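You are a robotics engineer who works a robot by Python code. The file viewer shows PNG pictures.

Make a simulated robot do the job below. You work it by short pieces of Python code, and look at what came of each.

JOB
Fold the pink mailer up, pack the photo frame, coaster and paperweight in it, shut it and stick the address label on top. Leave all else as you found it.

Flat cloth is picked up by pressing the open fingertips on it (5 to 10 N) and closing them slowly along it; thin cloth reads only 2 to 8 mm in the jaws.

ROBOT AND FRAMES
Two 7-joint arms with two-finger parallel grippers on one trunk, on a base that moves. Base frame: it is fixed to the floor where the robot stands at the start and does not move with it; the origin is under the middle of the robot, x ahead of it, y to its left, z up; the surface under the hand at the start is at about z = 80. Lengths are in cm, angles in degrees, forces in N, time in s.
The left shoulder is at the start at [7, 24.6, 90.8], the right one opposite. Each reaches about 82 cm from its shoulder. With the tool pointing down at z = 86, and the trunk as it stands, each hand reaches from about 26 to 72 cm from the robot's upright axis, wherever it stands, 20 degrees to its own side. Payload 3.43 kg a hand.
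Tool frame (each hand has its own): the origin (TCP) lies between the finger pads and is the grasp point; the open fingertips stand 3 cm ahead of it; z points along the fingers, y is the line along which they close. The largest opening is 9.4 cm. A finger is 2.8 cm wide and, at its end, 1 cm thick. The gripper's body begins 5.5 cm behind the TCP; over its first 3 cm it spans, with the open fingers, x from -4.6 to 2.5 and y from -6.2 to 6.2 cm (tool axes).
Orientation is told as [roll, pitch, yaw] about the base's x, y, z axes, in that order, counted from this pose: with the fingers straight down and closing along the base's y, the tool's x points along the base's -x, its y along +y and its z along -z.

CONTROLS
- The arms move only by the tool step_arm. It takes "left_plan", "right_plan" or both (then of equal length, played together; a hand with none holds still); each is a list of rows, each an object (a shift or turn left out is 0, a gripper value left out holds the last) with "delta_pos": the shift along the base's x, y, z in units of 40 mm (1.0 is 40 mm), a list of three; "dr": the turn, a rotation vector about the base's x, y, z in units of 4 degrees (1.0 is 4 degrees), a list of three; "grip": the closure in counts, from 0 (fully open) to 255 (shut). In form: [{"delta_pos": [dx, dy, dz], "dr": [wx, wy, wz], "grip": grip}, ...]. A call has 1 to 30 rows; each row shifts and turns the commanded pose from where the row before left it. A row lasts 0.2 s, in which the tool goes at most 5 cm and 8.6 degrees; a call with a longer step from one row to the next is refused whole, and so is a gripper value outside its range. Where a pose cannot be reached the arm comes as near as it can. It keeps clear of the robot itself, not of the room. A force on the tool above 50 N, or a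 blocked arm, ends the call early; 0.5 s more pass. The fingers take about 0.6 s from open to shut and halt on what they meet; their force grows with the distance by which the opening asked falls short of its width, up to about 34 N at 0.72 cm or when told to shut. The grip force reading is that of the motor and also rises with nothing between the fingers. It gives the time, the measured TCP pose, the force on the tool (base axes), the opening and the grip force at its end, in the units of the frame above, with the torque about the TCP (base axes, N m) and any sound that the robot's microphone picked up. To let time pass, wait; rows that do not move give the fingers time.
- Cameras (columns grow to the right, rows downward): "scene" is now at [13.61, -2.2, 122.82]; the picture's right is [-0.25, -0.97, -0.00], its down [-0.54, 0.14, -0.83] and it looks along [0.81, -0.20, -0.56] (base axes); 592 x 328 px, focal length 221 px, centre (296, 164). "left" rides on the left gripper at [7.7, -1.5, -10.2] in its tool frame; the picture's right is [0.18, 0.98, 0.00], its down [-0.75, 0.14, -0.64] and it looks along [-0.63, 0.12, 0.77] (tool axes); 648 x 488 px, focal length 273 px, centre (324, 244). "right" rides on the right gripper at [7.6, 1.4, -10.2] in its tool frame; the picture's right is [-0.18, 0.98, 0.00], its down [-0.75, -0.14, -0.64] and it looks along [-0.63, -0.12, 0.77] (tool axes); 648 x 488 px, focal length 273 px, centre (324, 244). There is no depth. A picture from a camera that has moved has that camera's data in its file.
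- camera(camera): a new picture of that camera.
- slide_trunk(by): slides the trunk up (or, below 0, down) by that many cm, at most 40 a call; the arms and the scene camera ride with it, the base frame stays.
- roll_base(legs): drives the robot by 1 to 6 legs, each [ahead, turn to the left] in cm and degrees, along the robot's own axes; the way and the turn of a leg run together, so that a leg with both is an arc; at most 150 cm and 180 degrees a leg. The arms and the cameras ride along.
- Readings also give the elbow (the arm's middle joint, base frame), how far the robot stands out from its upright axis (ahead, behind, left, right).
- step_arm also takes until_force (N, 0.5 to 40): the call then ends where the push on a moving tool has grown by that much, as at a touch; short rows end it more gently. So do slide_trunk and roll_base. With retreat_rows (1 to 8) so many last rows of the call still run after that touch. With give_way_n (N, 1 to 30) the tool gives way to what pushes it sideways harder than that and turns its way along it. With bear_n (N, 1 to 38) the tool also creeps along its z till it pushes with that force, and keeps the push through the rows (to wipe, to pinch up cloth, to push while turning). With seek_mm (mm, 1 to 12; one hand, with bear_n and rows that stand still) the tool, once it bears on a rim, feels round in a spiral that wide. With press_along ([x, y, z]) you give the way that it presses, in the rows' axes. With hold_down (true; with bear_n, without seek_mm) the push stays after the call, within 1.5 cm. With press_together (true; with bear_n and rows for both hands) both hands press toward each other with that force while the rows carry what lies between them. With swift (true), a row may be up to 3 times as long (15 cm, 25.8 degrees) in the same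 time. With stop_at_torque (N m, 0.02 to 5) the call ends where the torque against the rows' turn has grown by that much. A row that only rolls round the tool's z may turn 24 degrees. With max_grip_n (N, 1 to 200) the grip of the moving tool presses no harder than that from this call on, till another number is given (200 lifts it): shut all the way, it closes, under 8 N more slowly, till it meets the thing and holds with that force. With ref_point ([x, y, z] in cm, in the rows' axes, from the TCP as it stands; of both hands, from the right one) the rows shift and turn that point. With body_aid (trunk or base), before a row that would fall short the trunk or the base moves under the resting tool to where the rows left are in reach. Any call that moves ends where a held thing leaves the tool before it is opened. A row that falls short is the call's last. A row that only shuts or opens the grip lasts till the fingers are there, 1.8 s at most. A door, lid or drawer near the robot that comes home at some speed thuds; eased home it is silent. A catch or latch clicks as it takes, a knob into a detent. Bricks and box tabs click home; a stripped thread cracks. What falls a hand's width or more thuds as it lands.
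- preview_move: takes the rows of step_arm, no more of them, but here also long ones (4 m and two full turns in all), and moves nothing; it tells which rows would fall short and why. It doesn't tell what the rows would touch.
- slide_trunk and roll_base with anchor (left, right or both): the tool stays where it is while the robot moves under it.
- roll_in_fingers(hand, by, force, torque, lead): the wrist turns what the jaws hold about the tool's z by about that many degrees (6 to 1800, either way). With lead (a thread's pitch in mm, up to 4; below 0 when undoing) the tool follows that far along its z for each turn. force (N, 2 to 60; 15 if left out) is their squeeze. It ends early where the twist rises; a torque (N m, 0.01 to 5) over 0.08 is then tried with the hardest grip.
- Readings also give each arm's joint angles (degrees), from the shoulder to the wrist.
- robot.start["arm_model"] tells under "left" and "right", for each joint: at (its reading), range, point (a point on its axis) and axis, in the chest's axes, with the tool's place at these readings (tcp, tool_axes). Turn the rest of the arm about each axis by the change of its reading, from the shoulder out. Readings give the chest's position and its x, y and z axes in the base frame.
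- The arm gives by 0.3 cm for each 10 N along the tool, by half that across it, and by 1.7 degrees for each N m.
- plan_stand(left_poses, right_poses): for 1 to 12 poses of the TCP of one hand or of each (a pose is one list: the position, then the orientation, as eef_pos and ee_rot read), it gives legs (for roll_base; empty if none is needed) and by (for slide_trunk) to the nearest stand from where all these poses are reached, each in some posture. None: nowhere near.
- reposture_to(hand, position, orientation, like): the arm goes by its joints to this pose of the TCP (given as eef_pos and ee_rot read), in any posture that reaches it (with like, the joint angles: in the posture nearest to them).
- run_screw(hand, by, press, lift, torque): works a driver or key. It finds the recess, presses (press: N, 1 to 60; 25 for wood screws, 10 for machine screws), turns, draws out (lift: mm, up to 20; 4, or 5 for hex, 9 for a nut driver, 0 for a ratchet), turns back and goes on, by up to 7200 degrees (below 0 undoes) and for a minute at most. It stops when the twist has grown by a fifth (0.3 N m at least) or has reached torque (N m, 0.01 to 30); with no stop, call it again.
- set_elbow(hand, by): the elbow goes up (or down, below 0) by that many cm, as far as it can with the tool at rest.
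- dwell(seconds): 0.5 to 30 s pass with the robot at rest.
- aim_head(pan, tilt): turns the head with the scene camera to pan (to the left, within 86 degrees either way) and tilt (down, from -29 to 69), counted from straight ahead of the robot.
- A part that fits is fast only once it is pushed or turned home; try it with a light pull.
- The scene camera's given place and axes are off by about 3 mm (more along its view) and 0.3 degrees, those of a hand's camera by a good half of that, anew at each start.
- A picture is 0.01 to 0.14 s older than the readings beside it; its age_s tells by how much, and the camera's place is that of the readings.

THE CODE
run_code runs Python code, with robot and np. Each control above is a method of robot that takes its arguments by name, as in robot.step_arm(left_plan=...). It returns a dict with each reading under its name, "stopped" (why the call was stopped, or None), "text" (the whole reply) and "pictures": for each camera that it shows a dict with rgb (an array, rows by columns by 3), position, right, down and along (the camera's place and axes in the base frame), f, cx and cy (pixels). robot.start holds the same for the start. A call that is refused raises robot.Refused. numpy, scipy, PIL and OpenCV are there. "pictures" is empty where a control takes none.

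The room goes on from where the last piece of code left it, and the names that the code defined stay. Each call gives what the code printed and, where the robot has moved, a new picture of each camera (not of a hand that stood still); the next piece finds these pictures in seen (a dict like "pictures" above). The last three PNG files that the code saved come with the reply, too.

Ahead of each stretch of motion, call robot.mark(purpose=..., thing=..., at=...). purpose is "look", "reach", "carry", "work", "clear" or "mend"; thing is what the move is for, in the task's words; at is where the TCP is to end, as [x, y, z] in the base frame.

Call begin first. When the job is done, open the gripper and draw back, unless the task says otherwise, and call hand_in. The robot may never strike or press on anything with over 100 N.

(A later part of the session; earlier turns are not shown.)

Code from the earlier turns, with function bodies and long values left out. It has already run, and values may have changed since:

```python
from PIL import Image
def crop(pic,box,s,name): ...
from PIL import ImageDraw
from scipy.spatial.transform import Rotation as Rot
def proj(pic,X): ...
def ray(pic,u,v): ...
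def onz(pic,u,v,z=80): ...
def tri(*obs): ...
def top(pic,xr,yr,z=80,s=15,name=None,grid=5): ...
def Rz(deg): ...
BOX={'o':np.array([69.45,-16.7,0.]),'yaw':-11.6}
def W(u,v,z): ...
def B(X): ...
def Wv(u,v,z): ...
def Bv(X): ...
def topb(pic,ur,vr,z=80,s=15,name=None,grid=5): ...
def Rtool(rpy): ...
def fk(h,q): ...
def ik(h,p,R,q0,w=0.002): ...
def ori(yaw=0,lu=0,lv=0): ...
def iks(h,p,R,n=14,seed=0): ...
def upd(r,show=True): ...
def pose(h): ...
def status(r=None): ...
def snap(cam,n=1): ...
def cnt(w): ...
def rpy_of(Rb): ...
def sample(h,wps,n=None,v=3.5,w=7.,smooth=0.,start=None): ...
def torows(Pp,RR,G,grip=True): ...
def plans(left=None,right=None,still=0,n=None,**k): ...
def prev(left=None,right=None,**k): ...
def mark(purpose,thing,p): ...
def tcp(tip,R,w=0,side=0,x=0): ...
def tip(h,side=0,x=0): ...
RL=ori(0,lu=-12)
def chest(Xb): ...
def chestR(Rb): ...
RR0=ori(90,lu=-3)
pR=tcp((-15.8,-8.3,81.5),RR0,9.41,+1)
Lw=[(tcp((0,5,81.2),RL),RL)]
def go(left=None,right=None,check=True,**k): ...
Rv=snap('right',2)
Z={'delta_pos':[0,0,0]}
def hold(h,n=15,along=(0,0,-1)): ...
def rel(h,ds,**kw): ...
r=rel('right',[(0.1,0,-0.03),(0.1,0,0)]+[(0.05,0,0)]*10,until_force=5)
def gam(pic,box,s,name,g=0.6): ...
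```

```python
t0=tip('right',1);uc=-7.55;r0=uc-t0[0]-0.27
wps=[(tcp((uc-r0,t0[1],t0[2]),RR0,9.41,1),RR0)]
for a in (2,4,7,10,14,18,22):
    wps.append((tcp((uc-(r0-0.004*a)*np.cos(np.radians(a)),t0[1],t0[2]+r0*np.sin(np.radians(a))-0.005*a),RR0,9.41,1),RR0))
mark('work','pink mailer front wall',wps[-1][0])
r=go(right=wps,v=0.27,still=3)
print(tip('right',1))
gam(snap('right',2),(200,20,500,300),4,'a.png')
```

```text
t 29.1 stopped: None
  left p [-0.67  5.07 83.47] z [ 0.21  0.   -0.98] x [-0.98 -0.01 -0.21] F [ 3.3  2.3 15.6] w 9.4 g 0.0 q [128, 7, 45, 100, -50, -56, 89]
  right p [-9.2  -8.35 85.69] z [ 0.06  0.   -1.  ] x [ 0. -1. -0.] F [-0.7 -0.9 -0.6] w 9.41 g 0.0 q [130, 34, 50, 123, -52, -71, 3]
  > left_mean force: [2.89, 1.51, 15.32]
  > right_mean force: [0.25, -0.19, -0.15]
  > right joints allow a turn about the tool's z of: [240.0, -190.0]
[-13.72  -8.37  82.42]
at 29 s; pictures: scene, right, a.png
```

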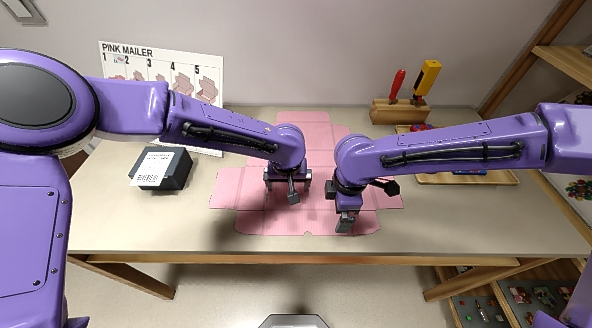

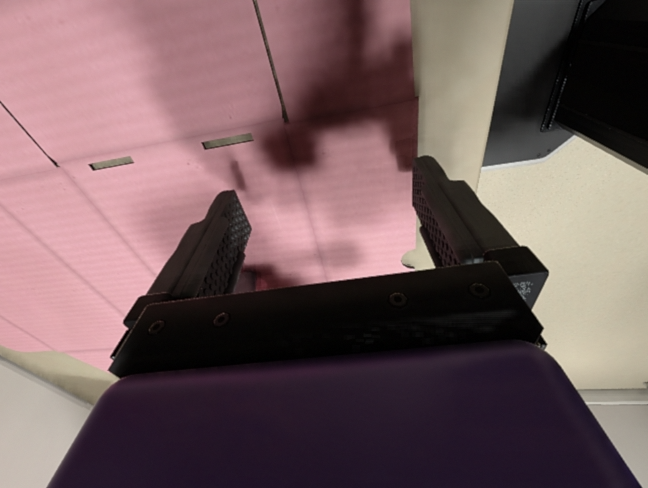

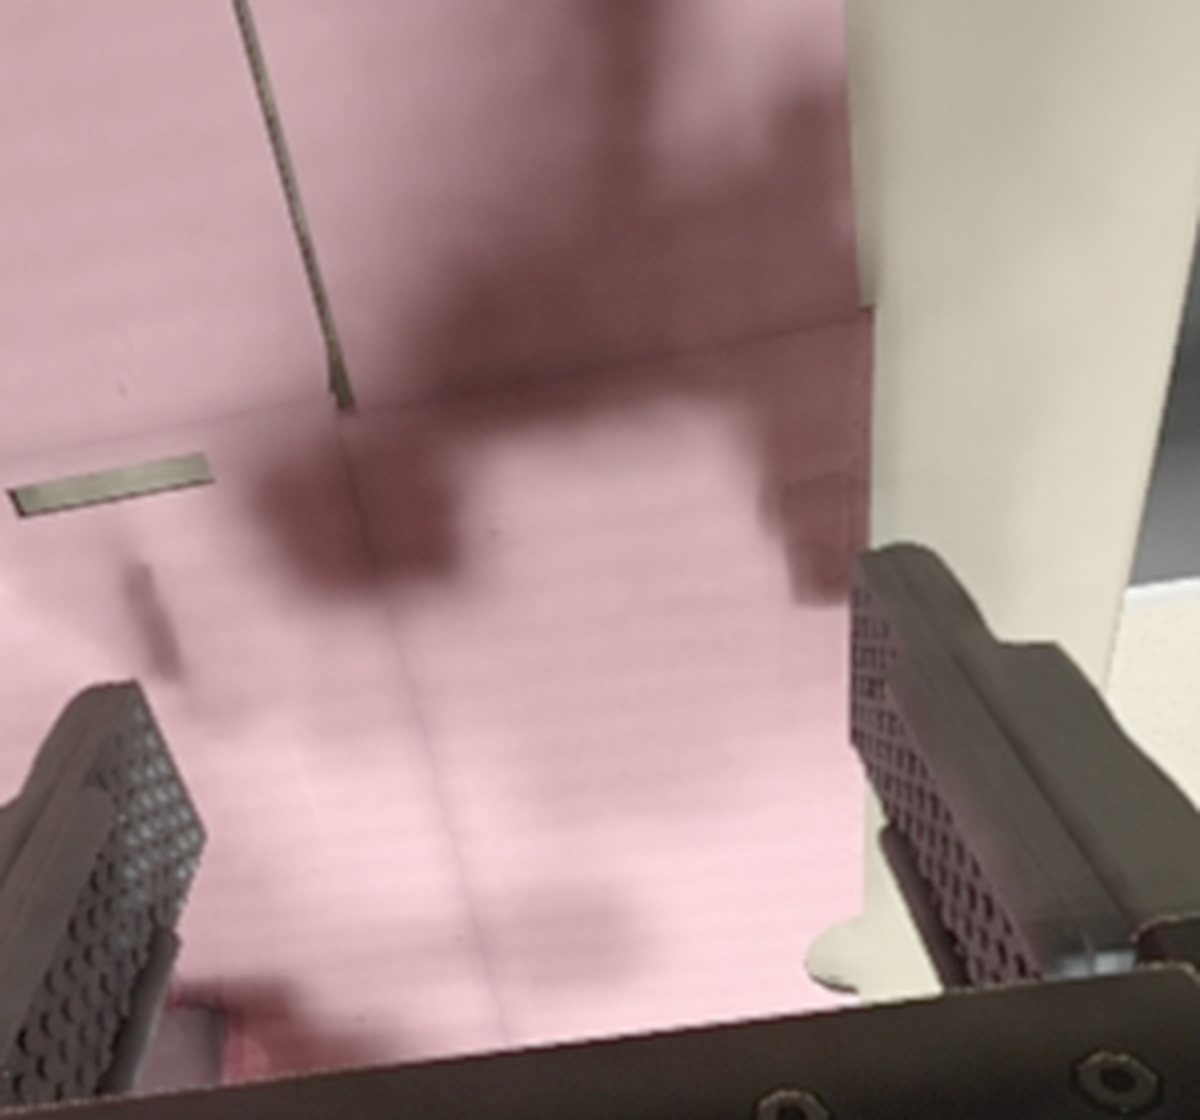

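```python
Rv2=snap('right',2)
a=topb(Rv2,(-19,2),(-19,3),z=80.22,s=35,grid=2);b=topb(Rv,(-19,2),(-19,3),z=80.22,s=35,grid=2)
im=Image.new('RGB',(a.width*2,a.height));im.paste(b,(0,0));im.paste(a,(a.width,0));im.save('a.png')
crop(snap('scene',3),(225,195,395,250),8,'b.png')
```

```text
at 29 s; pictures: a.png, b.png
```

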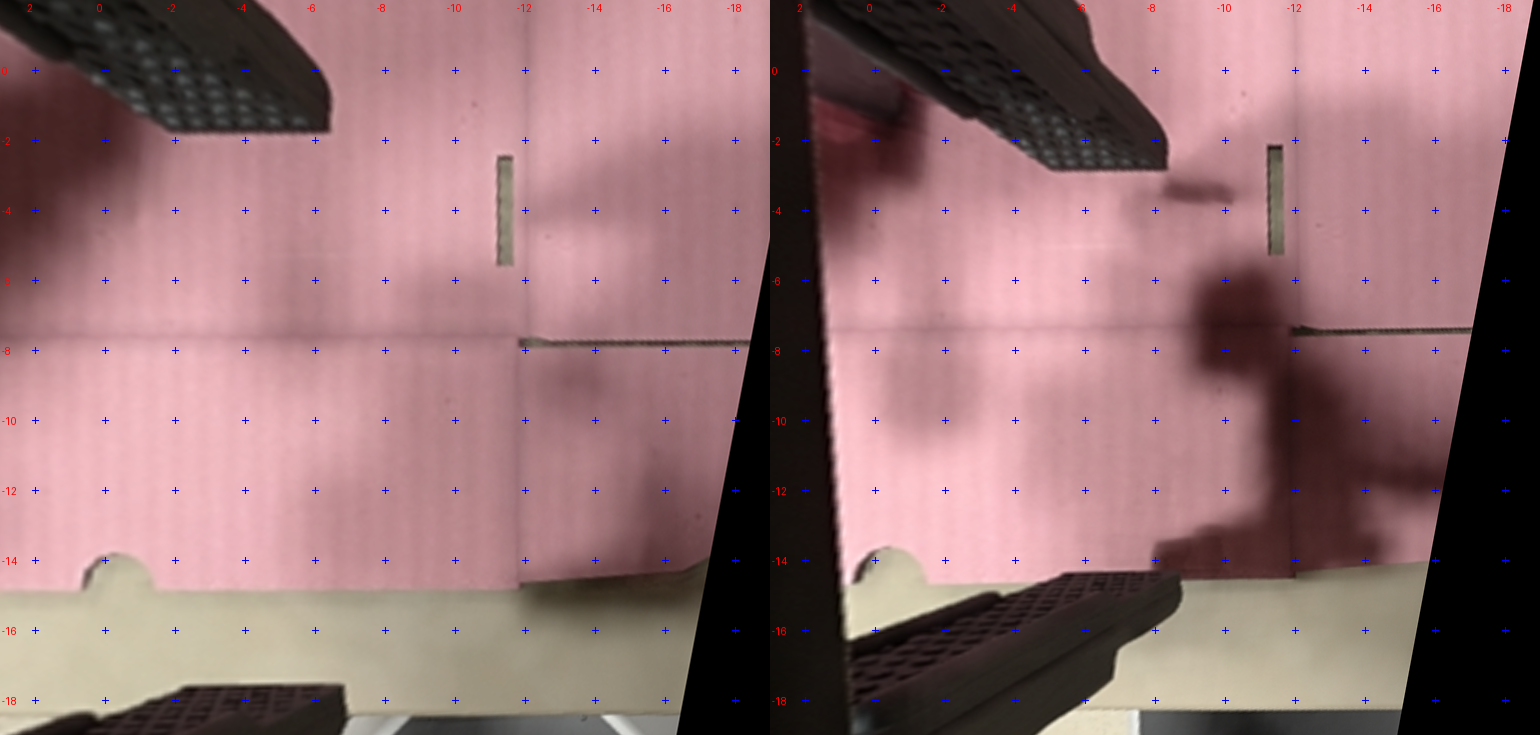

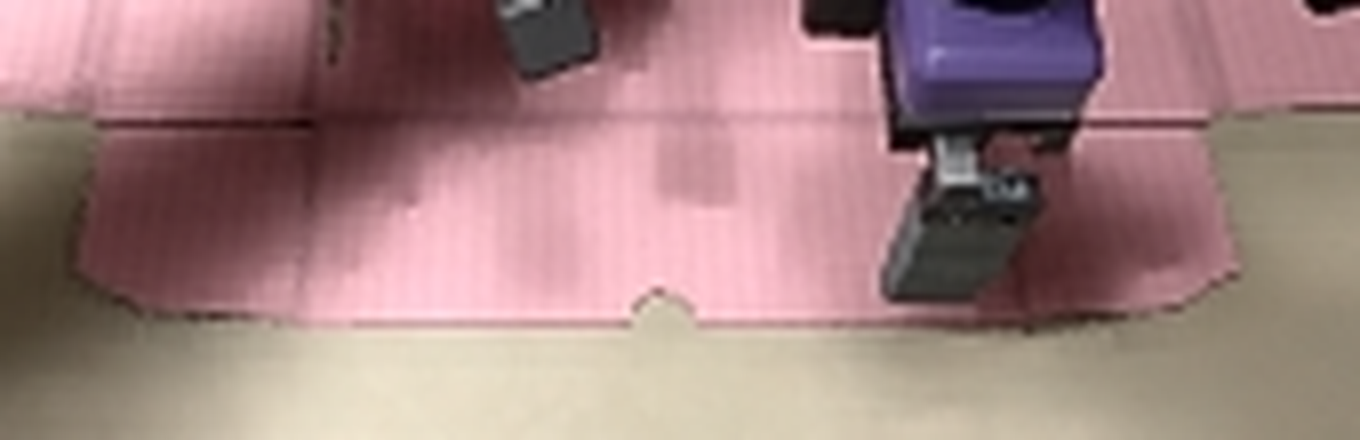

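```python
RR0=ori(90.4,lu=-1.8)
mark('mend','pink mailer front wall',tcp((-14.9,-8.0,80.1),RR0,9.41,1))
r=go(right=[(tcp((-15.0,-8.0,81.3),RR0,9.41,1),RR0),(tcp((-15.0,-8.0,80.5),RR0,9.41,1),RR0)],v=1.0,show=False)
r=go(right=[(tcp((-15.0,-8.0,79.6),RR0,9.41,1),RR0)],v=0.1,until_force=2.5,show=False)
print(tip('right',1),tip('right',-1),r['stopped'])
mark('work','pink mailer front wall',tcp((-14.6,-8.0,80.6),RR0,9.41,1))
r=rel('right',[(0,0,0)]*4,bear_n=5,press_along=Wv(1,0,0).tolist())
print(tip('right',1))
```

```text
[-15.    -8.01  80.02] [-5.59 -7.99 80.33] stopped in row 9 (right hand): the force on the tool changed by as much as was asked; the commanded pose now lies on the row's line, as far along as the tool got
t 33.5 stopped: None
  left p [-0.67  5.07 83.47] z [ 0.21  0.   -0.98] x [-0.98 -0.01 -0.21] F [ 2.2  2.  15.6] w 9.4 g 0.1 q [128, 7, 46, 100, -50, -56, 89]
  right p [-10.04  -8.03  83.22] z [ 0.03  0.   -1.  ] x [ 0.01 -1.    0.  ] F [-1.7  0.6  1.5] w 9.41 g 0.0 q [127, 32, 49, 123, -55, -69, 4]
  > left_mean force: [2.94, 1.66, 15.64]
  > right_mean force: [-0.49, -0.06, 0.18]
  > right joints allow a turn about the tool's z of: [240.0, -190.0]
[-14.65  -8.09  80.08]
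at 34 s; pictures: scene, right
```

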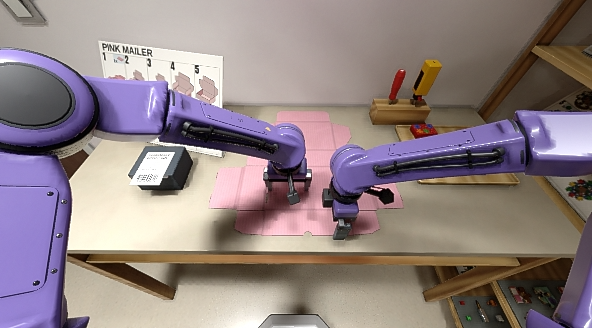

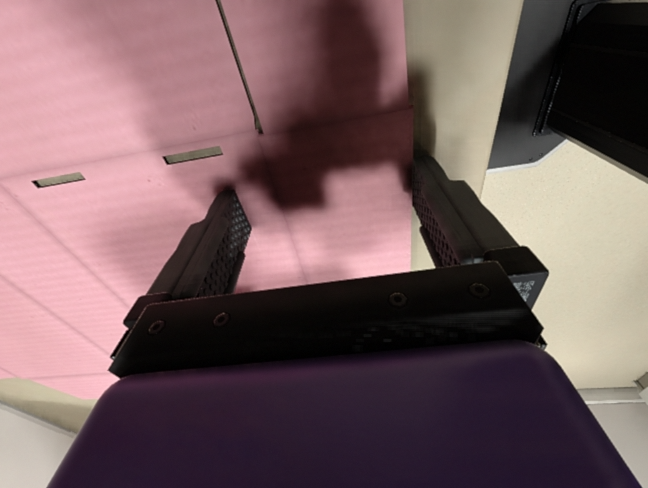

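```python
r=rel('right',[(0,0,0)]*5+[(0,0,0.1)]*5+[(0,0,0)]*2,bear_n=5,press_along=Wv(1,0,0).tolist(),hold_down=True)
print(tip('right',1))
gam(snap('right',2),(340,80,480,280),6,'a.png')
```

```text
t 36.1 stopped: None
  left p [-0.67  5.05 83.47] z [ 0.21  0.   -0.98] x [-0.98 -0.01 -0.21] F [ 2.9  1.9 14.4] w 9.4 g 0.2 q [128, 7, 46, 100, -50, -56, 89]
  right p [-9.81 -8.   83.68] z [ 0.03 -0.   -1.  ] x [ 0.01 -1.    0.  ] F [-2.7 -1.6 -0.4] w 9.41 g 0.0 q [128, 32, 49, 123, -54, -69, 3]
  > left_mean force: [3.71, 0.69, 15.54]
  > right_mean force: [-3.82, 0.56, -0.92]
  > right joints allow a turn about the tool's z of: [240.0, -190.0]
[-14.43  -8.07  80.55]
at 36 s; pictures: scene, right, a.png
```

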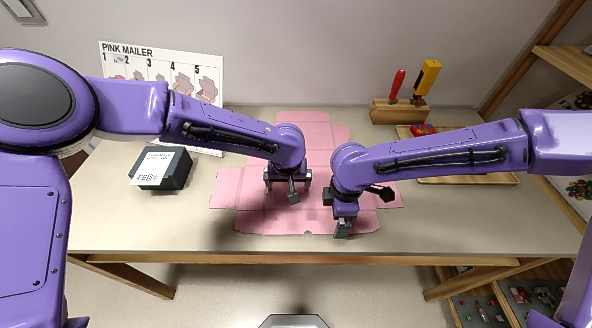

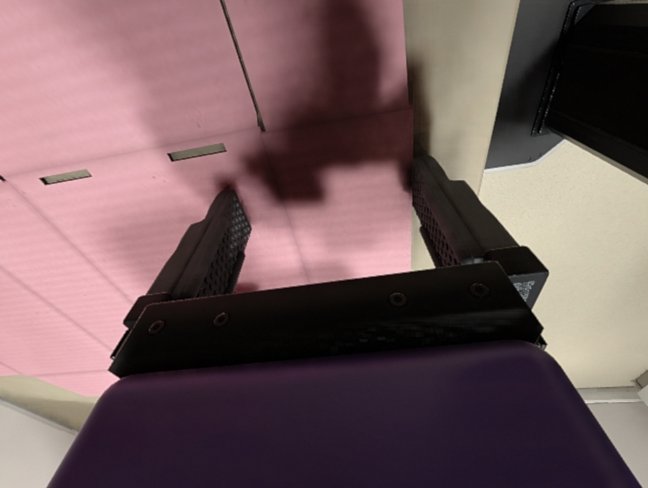

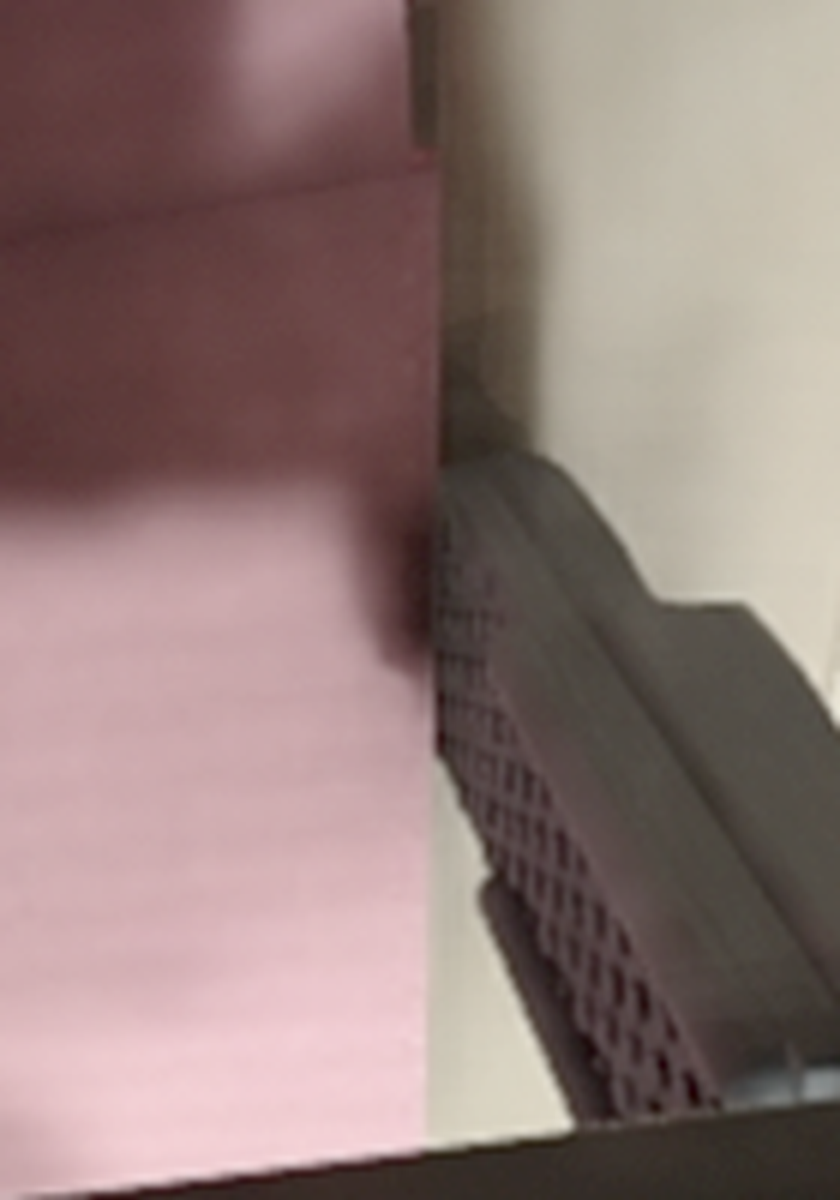

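```python
hs=[0.45,0.65,0.9,1.2,1.5,1.8,2.1,2.4,2.7,3.0];rr=7.25
ds=[(np.sqrt(rr**2-a**2)-np.sqrt(rr**2-b**2),0,b-a) for a,b in zip(hs,hs[1:])]
mark('work','pink mailer front wall',tcp((-13.7,-8.0,83.1),RR0,9.41,1))
r=rel('right',ds+[(0,0,0)]*2,bear_n=4.5,press_along=Wv(1,0,0).tolist(),hold_down=True)
print(tip('right',1))
gam(snap('right',2),(200,20,500,300),4,'a.png')
```

```text
t 38.8 stopped: None
  left p [-0.69  4.96 83.57] z [ 0.21  0.   -0.98] x [-0.98 -0.01 -0.21] F [ 2.7  1.8 16.3] w 9.4 g 0.0 q [128, 7, 46, 100, -50, -56, 89]
  right p [-8.48 -7.95 86.23] z [ 0.03 -0.   -1.  ] x [ 0.01 -1.    0.  ] F [-0.3 -0.5  0.8] w 9.41 g 0.1 q [130, 33, 50, 120, -48, -73, 0]
  > left_mean force: [2.87, 1.44, 16.01]
  > right_mean force: [0.1, -0.15, 0.08]
  > right joints allow a turn about the tool's z of: [180.0, -150.0]
[-13.08  -8.01  83.08]
at 39 s; pictures: scene, right, a.png
```

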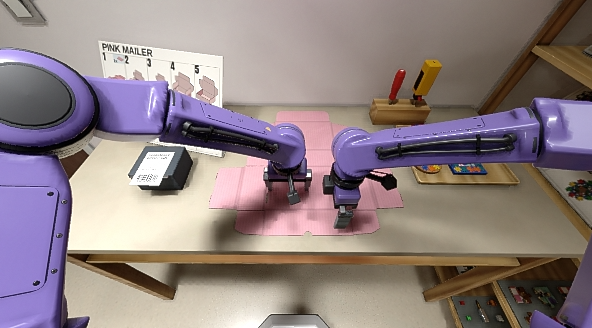

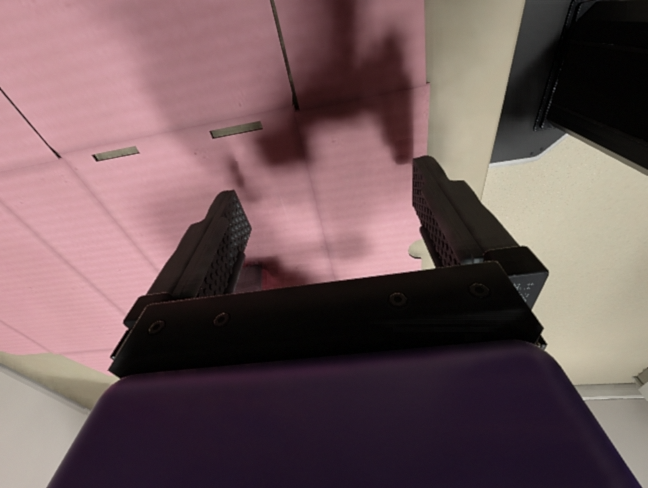

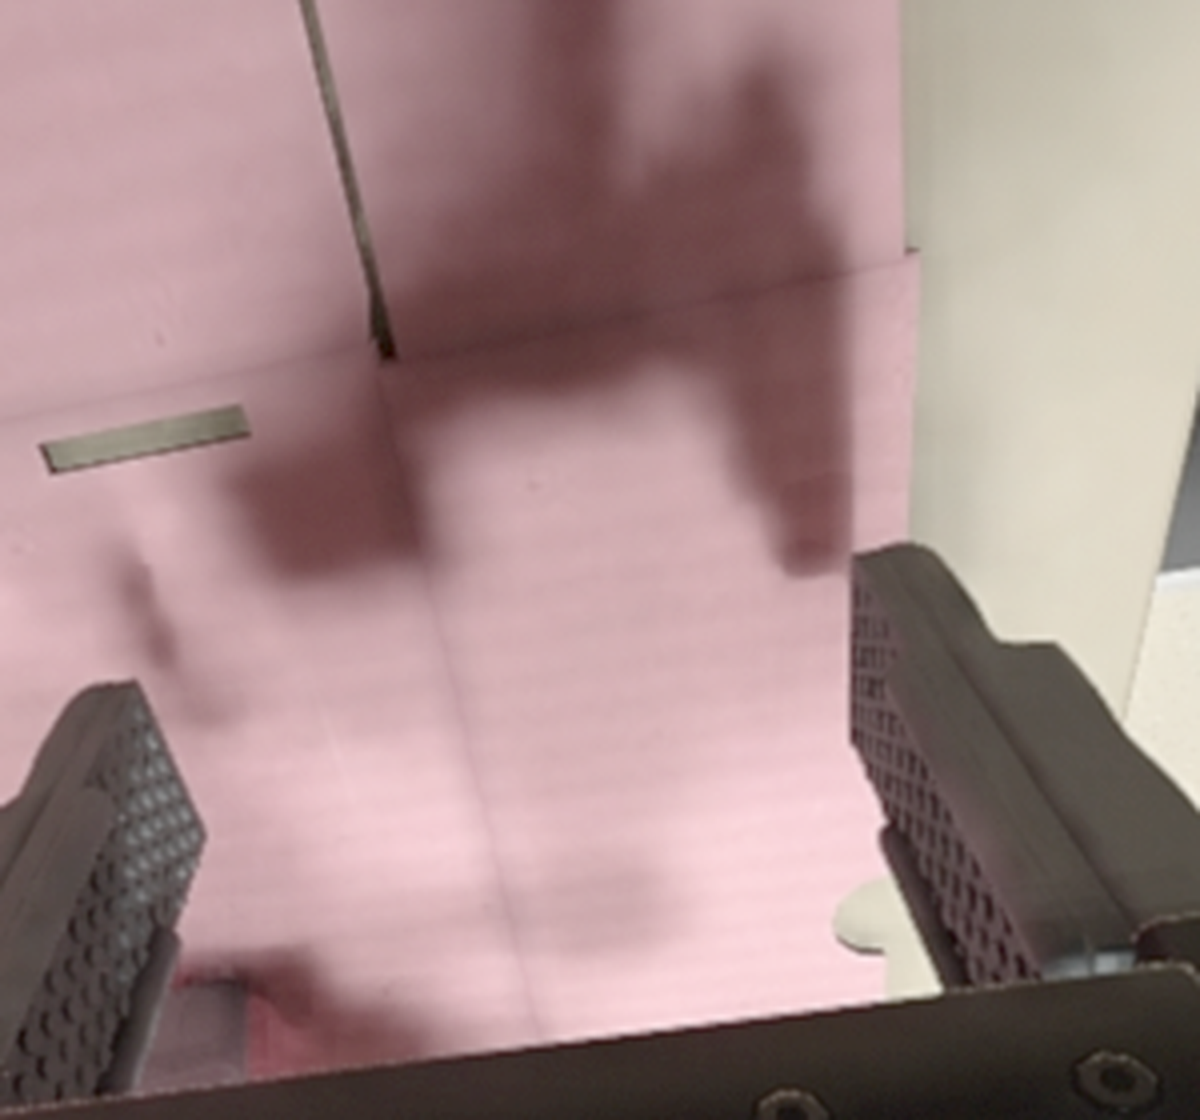

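```python
Rv3=snap('right',3)
a=topb(Rv3,(-19,2),(-19,3),z=80.22,s=35,grid=2);b=topb(Rv2,(-19,2),(-19,3),z=80.22,s=35,grid=2)
im=Image.new('RGB',(a.width*2,a.height));im.paste(b,(0,0));im.paste(a,(a.width,0));im.save('a.png')
topb(snap('scene',3),(-22,45),(-32,32),z=80.2,s=18,name='b.png')
```

```text
at 39 s; pictures: a.png, b.png
```

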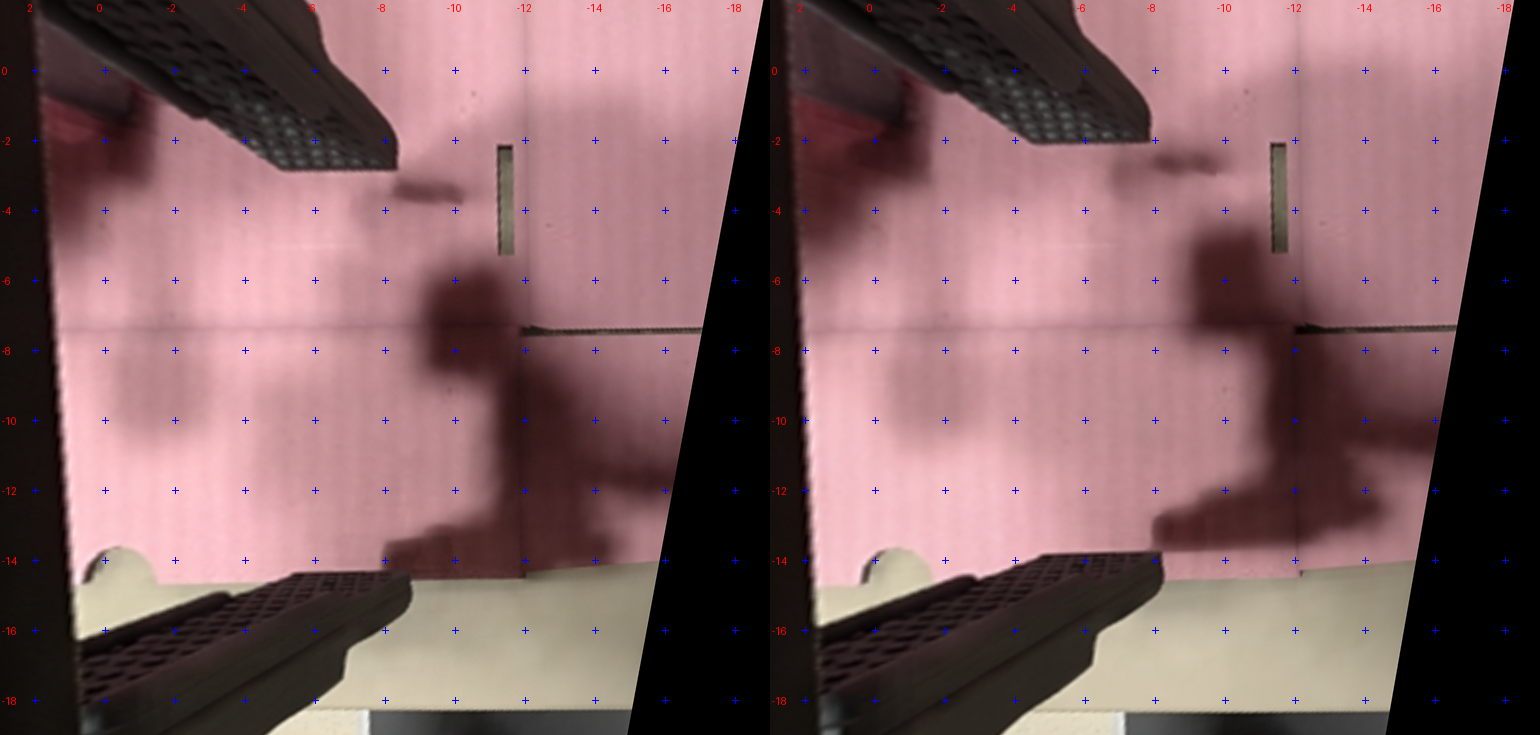

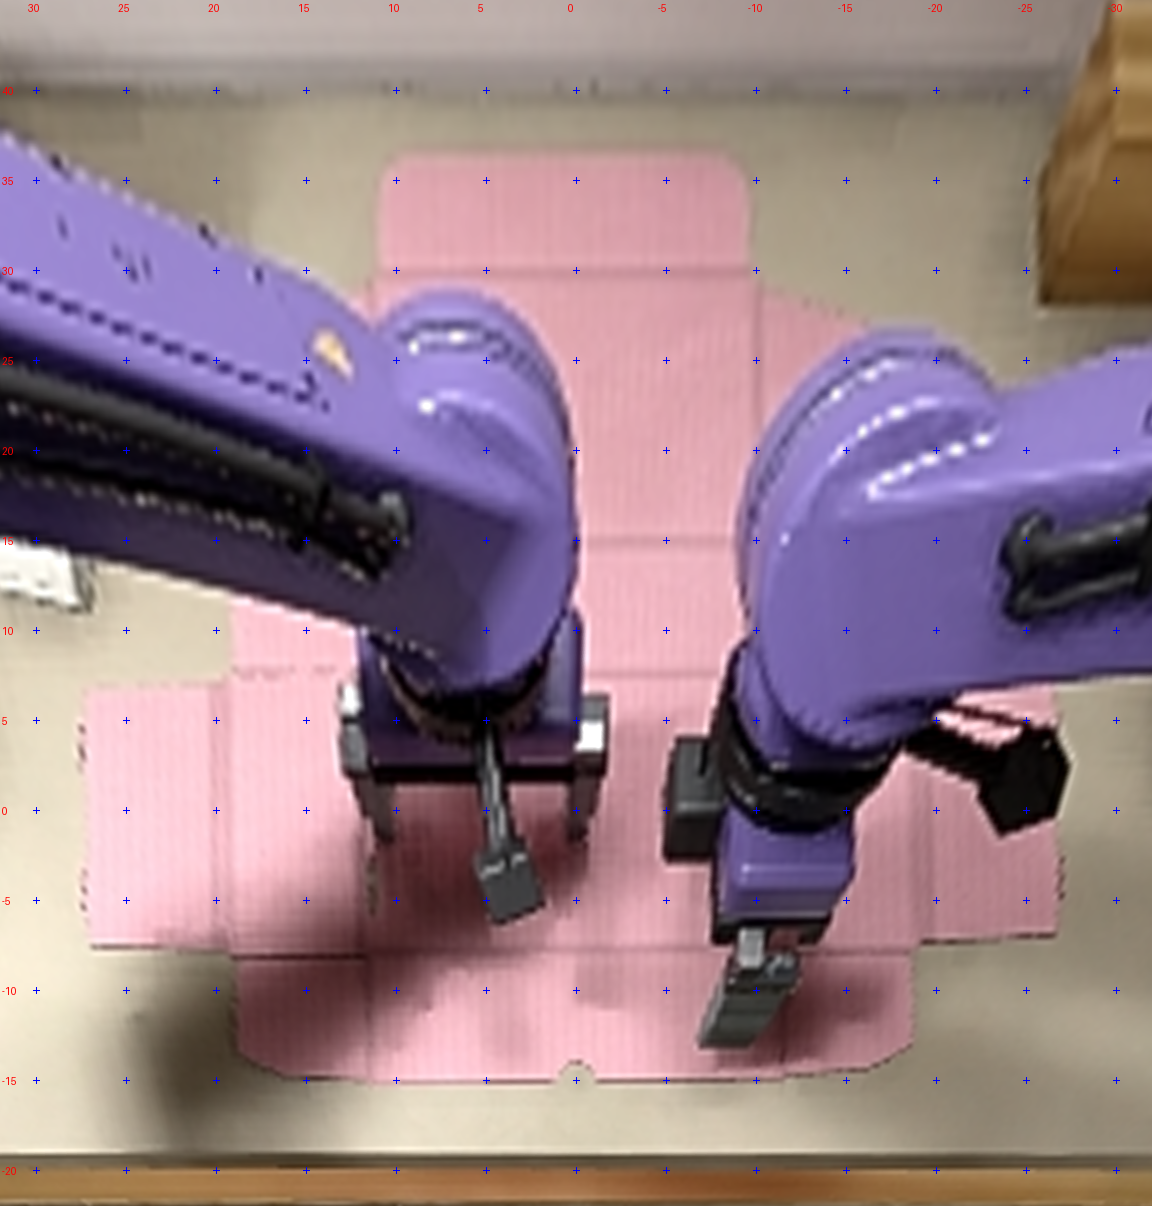

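```python
def reframe(du,dv,dyaw):
    BOX['o']=W(du,dv,0);BOX['yaw']+=dyaw
reframe(0.1,-0.2,1.15)
ZT=80.07;ZM=ZT+0.08
def rot(ax,a): return Rot.from_rotvec(np.array(ax,float)*np.radians(a)).as_matrix()
ANG=dict(F=0,K=0,FR=0,FL=0,KR=0,KL=0,SR=0,SL=0,BR=0,BL=0,IR=0,IL=0,LID=0,DR=0,DL=0,T=0)
HU,HV,HW,EV=7.6,11.85,7.25,11.55
def frames(A):
    """each panel: origin, a (away from its crease), b (along its crease), n (inner face normal)"""
    F={}
    def child(o,a,b,n,ang):
        c,s=np.cos(np.radians(ang)),np.sin(np.radians(ang));return (np.array(o,float),c*a+s*n,b,c*n-s*a)
    U,V,N=np.eye(3)
    F['base']=(np.array([0,0,ZM]),U,V,N)
    for k,s in(('F',-1),('K',1)):
        o,a,b,n=F[k]=child([s*HU,0,ZM],s*U,V,N,A[k])
        for j,t in(('R',-1),('L',1)): F[k+j]=child(o+t*EV*b,t*b,a,n,A[k+j])
    for j,t in(('R',-1),('L',1)):
        o,a,b,n=F['S'+j]=child([0,t*HV,ZM],t*V,U,N,A['S'+j])
        o,a,b,n=F['B'+j]=child(o+HW*a,a,b,n,A['B'+j])
        F['I'+j]=child(o+0.65*a,a,b,n,A['I'+j])
    o,a,b,n=F['K'];o,a,b,n=F['LID']=child(o+7.3*a,a,b,n,A['LID'])
    for j,t in(('R',-1),('L',1)): F['D'+j]=child(o+t*10.75*b,t*b,a,n,A['D'+j])
    F['T']=child(o+14.85*a,a,b,n,A['T'])
    return F
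ear=[(0,.3),(7,.35),(7.3,.7),(7.3,5.4),(4.8,6.7),(0,7.05)]
rect=lambda h,w:[(0,-w),(h,-w),(h,w),(0,w)]
dust=[(0,.3),(1.8,.6),(4,2.8),(5.5,5),(6.3,7.3),(6.3,12.2),(0,14.3)]
POLY=dict(base=[(-HU,-HV),(HU,-HV),(HU,HV),(-HU,HV)],F=rect(HW,EV),K=rect(7.3,EV),FR=ear,FL=ear,KR=ear,KL=ear,SR=rect(HW,7.7),SL=rect(HW,7.7),BR=rect(.65,7.35),BL=rect(.65,7.35),
 IR=[(0,-7.35),(7.15,-7.05),(7.15,7.05),(0,7.35)],IL=[(0,-7.35),(7.15,-7.05),(7.15,7.05),(0,7.35)],LID=rect(14.85,10.75),DR=dust,DL=dust,T=[(0,-10.3),(5.5,-10.2),(6.7,-9),(6.7,9),(5.5,10.2),(0,10.3)])
def pp(k,a,b,A=None,n=0):
    o,x,y,z=frames({**ANG,**(A or {})})[k];return o+a*x+b*y+n*z
def overlay(pic,name,box=None,s=2,A=None,g=0.7,only=None):
    H,Wd=pic['rgb'].shape[:2];box=box or (0,0,Wd,H)
    im=Image.fromarray((255*(pic['rgb']/255.)**g).astype(np.uint8)).crop(box);im=im.resize((int(im.width*s),int(im.height*s)),Image.LANCZOS);d=ImageDraw.Draw(im)
    Fr=frames({**ANG,**(A or {})})
    for k,poly in POLY.items():
        if only is not None and k not in only: continue
        o,x,y,z=Fr[k];X=[W(*(o+a*x+b*y)) for a,b in poly]
        for p,q in zip(X,X[1:]+X[:1]):
            Ls=np.linspace(p,q,int(np.linalg.norm(p-q)*3)+2);Ls=Ls[(Ls-pic['position'])@pic['along']>1]
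            if len(Ls):
                for u,v in (proj(pic,Ls)-box[:2])*s: d.ellipse([u-1,v-1,u+1,v+1],fill=(0,60,255))
    im.save(name);return im
RE=ori(0,lv=-1.8)
pE=tcp((-10.7,-19.3,80.9),RE,9.41,-1)
mark('work','pink mailer',pose('left')[0])
r=upd(robot.step_arm(left_plan=[Z]*4,bear_n=28,hold_down=True,press_along=[0,0,-1]),False)
mark('reach','pink mailer ear',pE)
r=go(right=[(pE+[0,0,1.5],ori(15,lv=-1.8)),(pE,RE)],v=3,w=8.4,smooth=.5)
Rv=snap('right',2);overlay(Rv,'a.png',(100,0,648,320),2.5)
```

```text
t 43.0 stopped: None
  left p [-0.7   5.18 83.56] z [ 0.21 -0.   -0.98] x [-0.98  0.01 -0.21] F [ 3.1  0.7 28.1] w 9.4 g 0.1 q [128, 6, 45, 100, -50, -56, 89]
  right p [-10.57 -14.85  84.32] z [ 0.    0.03 -1.  ] x [-1.  0. -0.] F [-0.3 -0.3  0.1] w 9.41 g 0.1 q [147, 32, 26, 127, -43, -54, 68]
  > right joints allow a turn about the tool's z of: [170.0, -270.0]
at 43 s; pictures: scene, right, a.png
```

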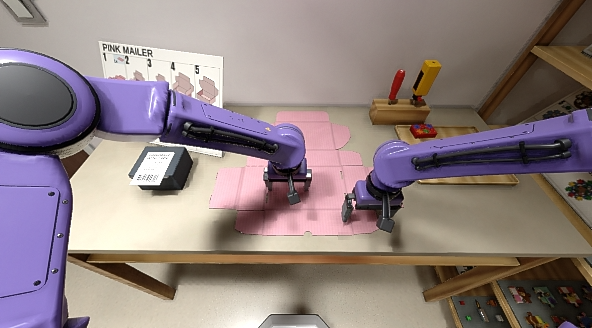

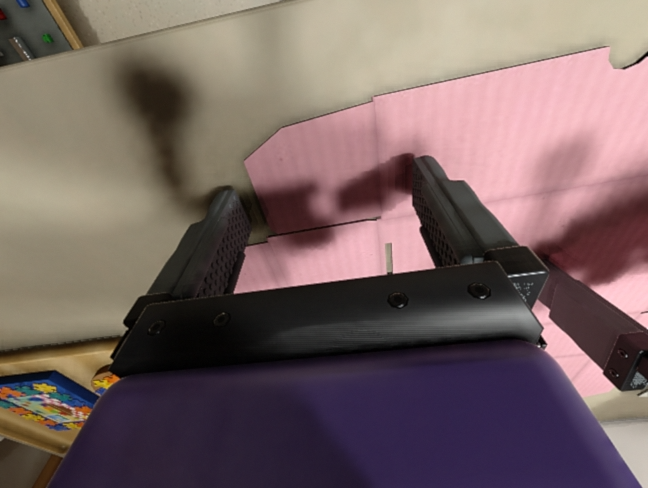

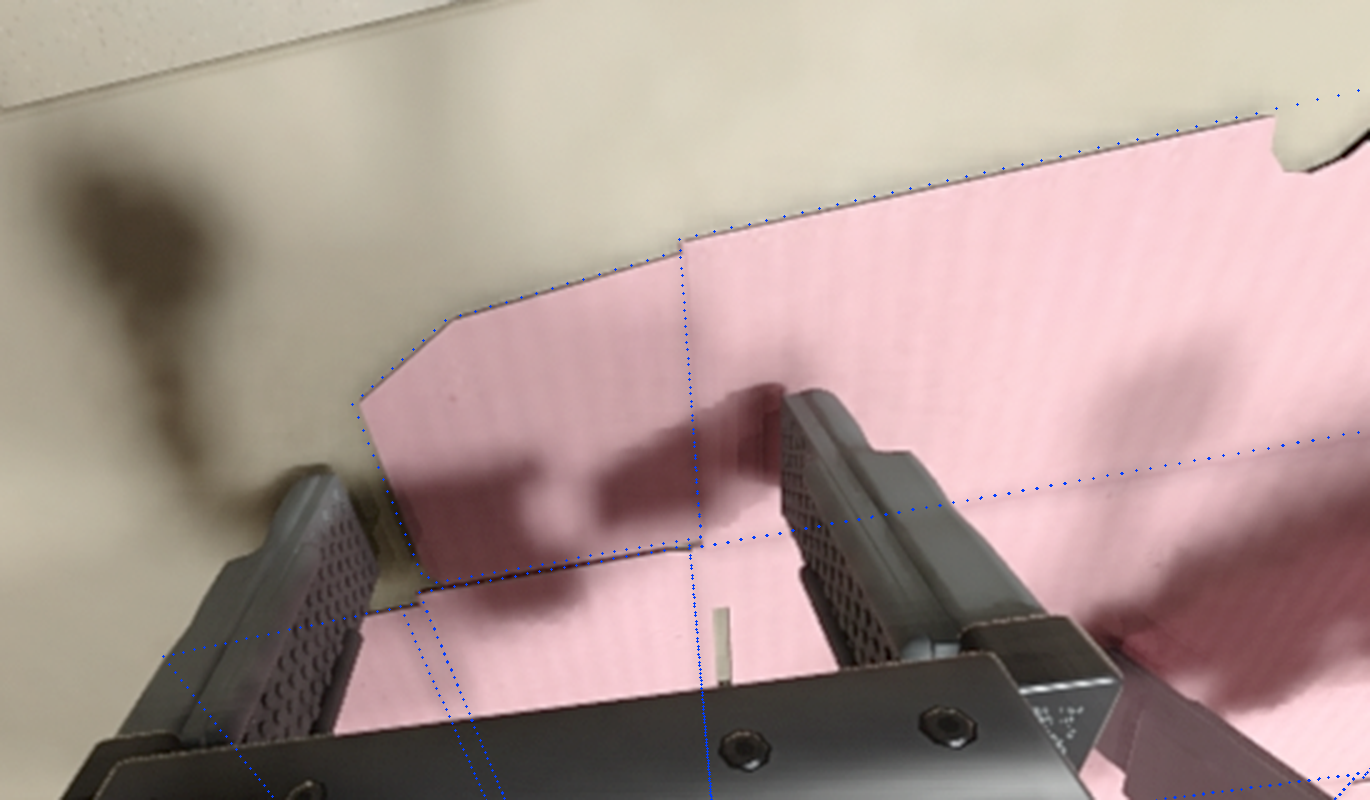

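```python
def touch_table(h,tp,R,side,w=9.41):
    tp=np.array(tp,float)
    go(**{h:[(tcp([tp[0],tp[1],ZT+0.35],R,w,side),R)]},v=1.2,show=False)
    r=go(**{h:[(tcp([tp[0],tp[1],ZT-0.5],R,w,side),R)]},v=0.1,until_force=3,show=False,check=False)
    print('table',tip(h,side),r['stopped'] is not None)
def lift_rows(d,rr,angs,pre=6):
    d=np.array(d,float);ds=[np.zeros(3)]*pre
    A=np.radians([0]+list(angs))
    for a,b in zip(A,A[1:]): ds.append(d*rr*(np.cos(a)-np.cos(b))+np.array([0,0,rr*(np.sin(b)-np.sin(a))]))
    return ds
touch_table('right',(-10.6,-18.95),RE,-1)
ds=lift_rows((0,1,0),7.25,[2.5,7,13,20,28,36,44,52,59],pre=7)
ds+= [np.array([0,0.7,0]),np.array([0,0.7,-0.5])]
mark('work','pink mailer ear',tcp((-10.6,-13.8,85.8),RE,9.41,-1))
r=rel('right',ds,bear_n=5,press_along=Wv(0,1,0).tolist())
print(tip('right',-1))
Rv=snap('right',2);overlay(Rv,'a.png',(100,0,648,320),2.5,A=dict(FR=72))
```

```text
table [-10.49 -18.89  80.16] True
t 49.9 stopped: None
  left p [-0.7   5.18 83.56] z [ 0.21 -0.   -0.98] x [-0.98  0.01 -0.21] F [ 1.7  1.3 27.1] w 9.4 g 0.0 q [128, 6, 45, 100, -50, -56, 89]
  right p [-10.56  -9.06  88.85] z [ 0.    0.03 -1.  ] x [-1.  0.  0.] F [ 0.5 -0.1 -0.5] w 9.41 g 0.1 q [149, 24, 35, 124, -30, -59, 71]
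  > right joints allow a turn about the tool's z of: [160.0, -310.0]
[-10.56 -13.66  85.7 ]
at 50 s; pictures: scene, right, a.png
```

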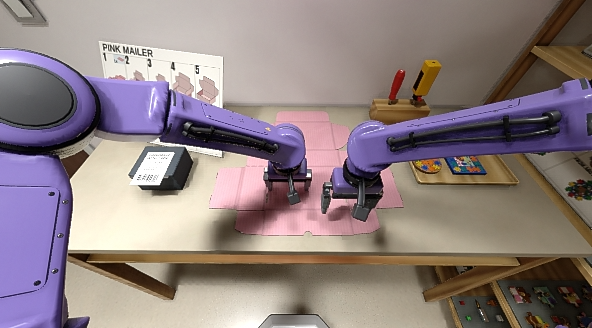

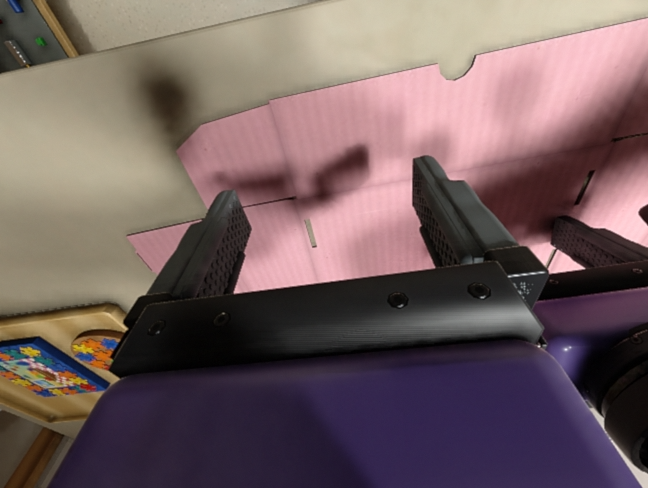

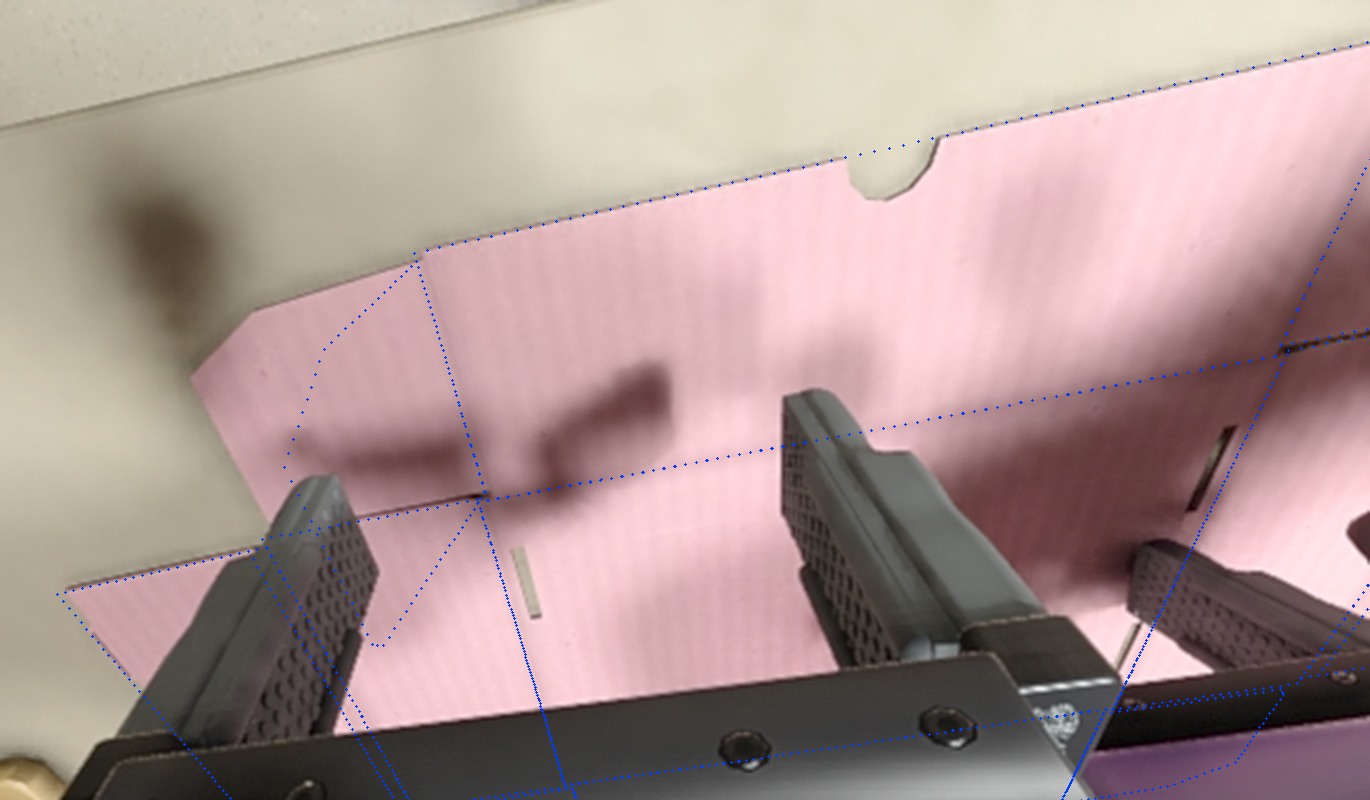

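```python
mark('mend','pink mailer ear',tcp((-10.6,-19.3,80.1),RE,9.41,-1))
r=go(right=[(tcp((-10.6,-19.35,81.2),RE,9.41,-1),RE)],v=2.5,show=False)
touch_table('right',(-10.6,-19.35),RE,-1)
def brief(h,r,side):
    print('t',r['t'],'tip',tip(h,side),'Fmean',Bv(r[h+'_mean force']) if h+'_mean force' in r else None,'F',Bv(r[h+'_contact_force']),r['stopped'] or '')
def relq(h,ds,side,**kw):
    rows=[{'delta_pos':(Wv(*d)/4).tolist()} for d in ds]
    r=upd(robot.step_arm(**{h+'_plan':rows},**kw),False);brief(h,r,side);return r
O=(0,0,0)
mark('work','pink mailer ear',tcp((-10.6,-18.7,80.1),RE,9.41,-1))
r=relq('right',[(0,0.1,-0.12),(0,0.15,0),(0,0.15,0),O,O,O],-1)
r=relq('right',[(0,0.15,0),(0,0.15,0),O,O,O],-1)
gam(snap('right',2),(190,130,330,270),7,'a.png')
```

```text
table [-10.54 -19.25  80.02] True
t 54.8 tip [-10.63 -18.98  79.97] Fmean [-0.04 -1.95  3.24] F [-0.1  -1.14  3.3 ] 
t 55.9 tip [-10.56 -18.71  79.97] Fmean [-0.71 -2.12  3.38] F [-0.97 -1.91  3.  ]
at 56 s; pictures: scene, right, a.png
```

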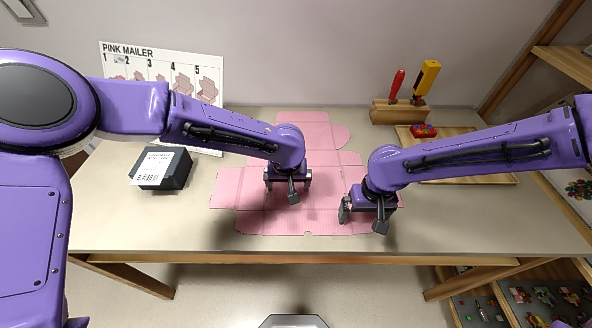

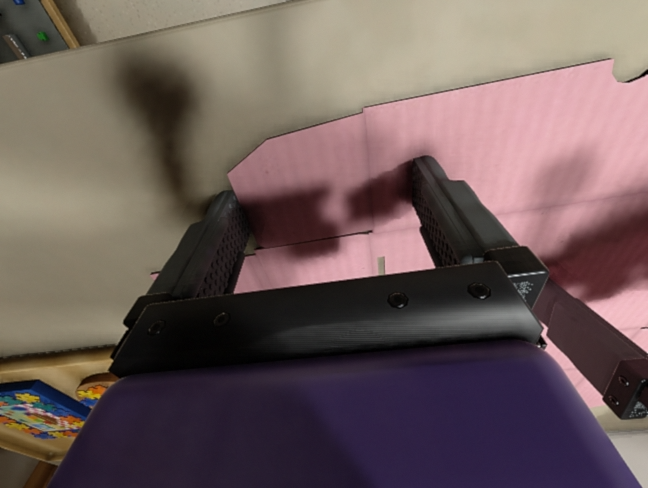

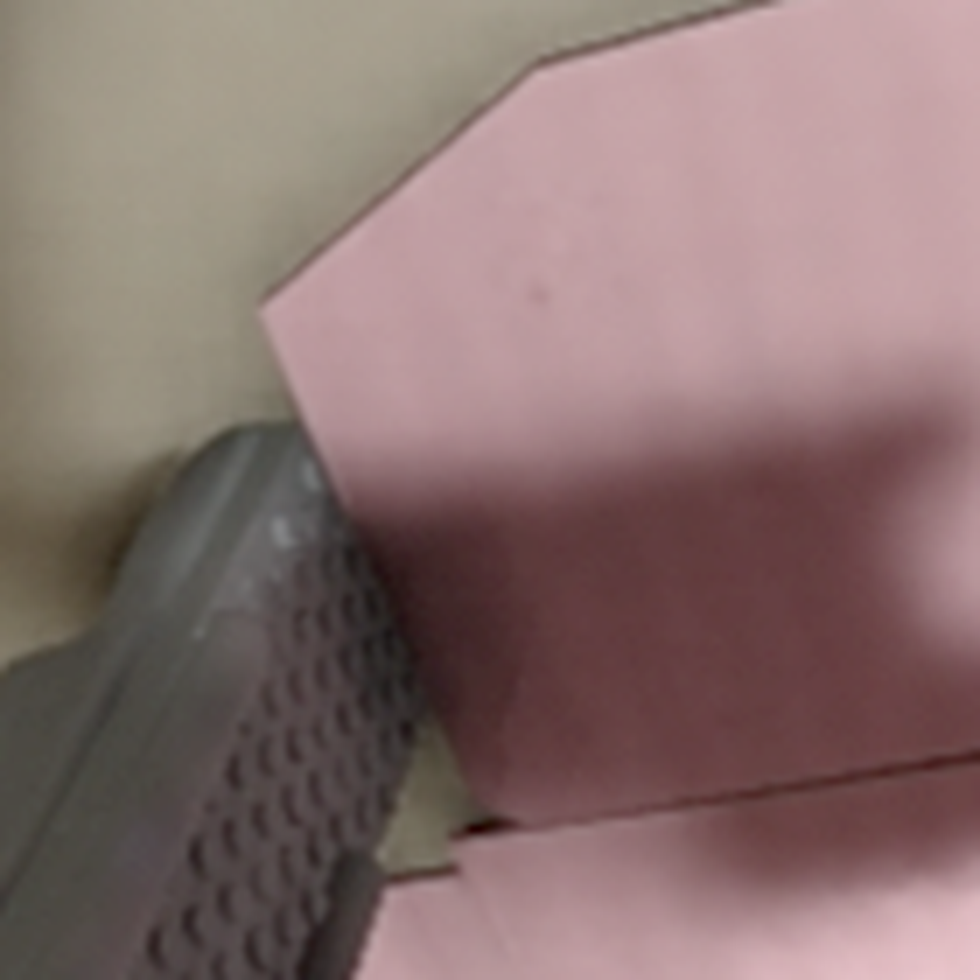

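```python
ZT=80.0;ZM=80.08
r=relq('right',[(0,0.12,0),(0,0.12,0),O,O,O],-1)
if -Bv(r['right_mean force'])[1]<4.5: r=relq('right',[(0,0.12,0),O,O,O],-1)
r=relq('right',[(0,0,0.15),(0,0.01,0.2),(0,0.02,0.3),(0,0.05,0.4),O,O,O],-1)
gam(snap('right',2),(190,110,400,270),5,'a.png')
```

```text
t 57.0 tip [-10.61 -18.72  80.08] Fmean [ 1.34 -8.14  4.11] F [ 1.02 -8.86  4.3 ] 
t 58.5 tip [-10.59 -18.53  81.02] Fmean [ 1.51 -6.79  0.5 ] F [ 1.8  -6.99  1.3 ]
at 59 s; pictures: scene, right, a.png
```

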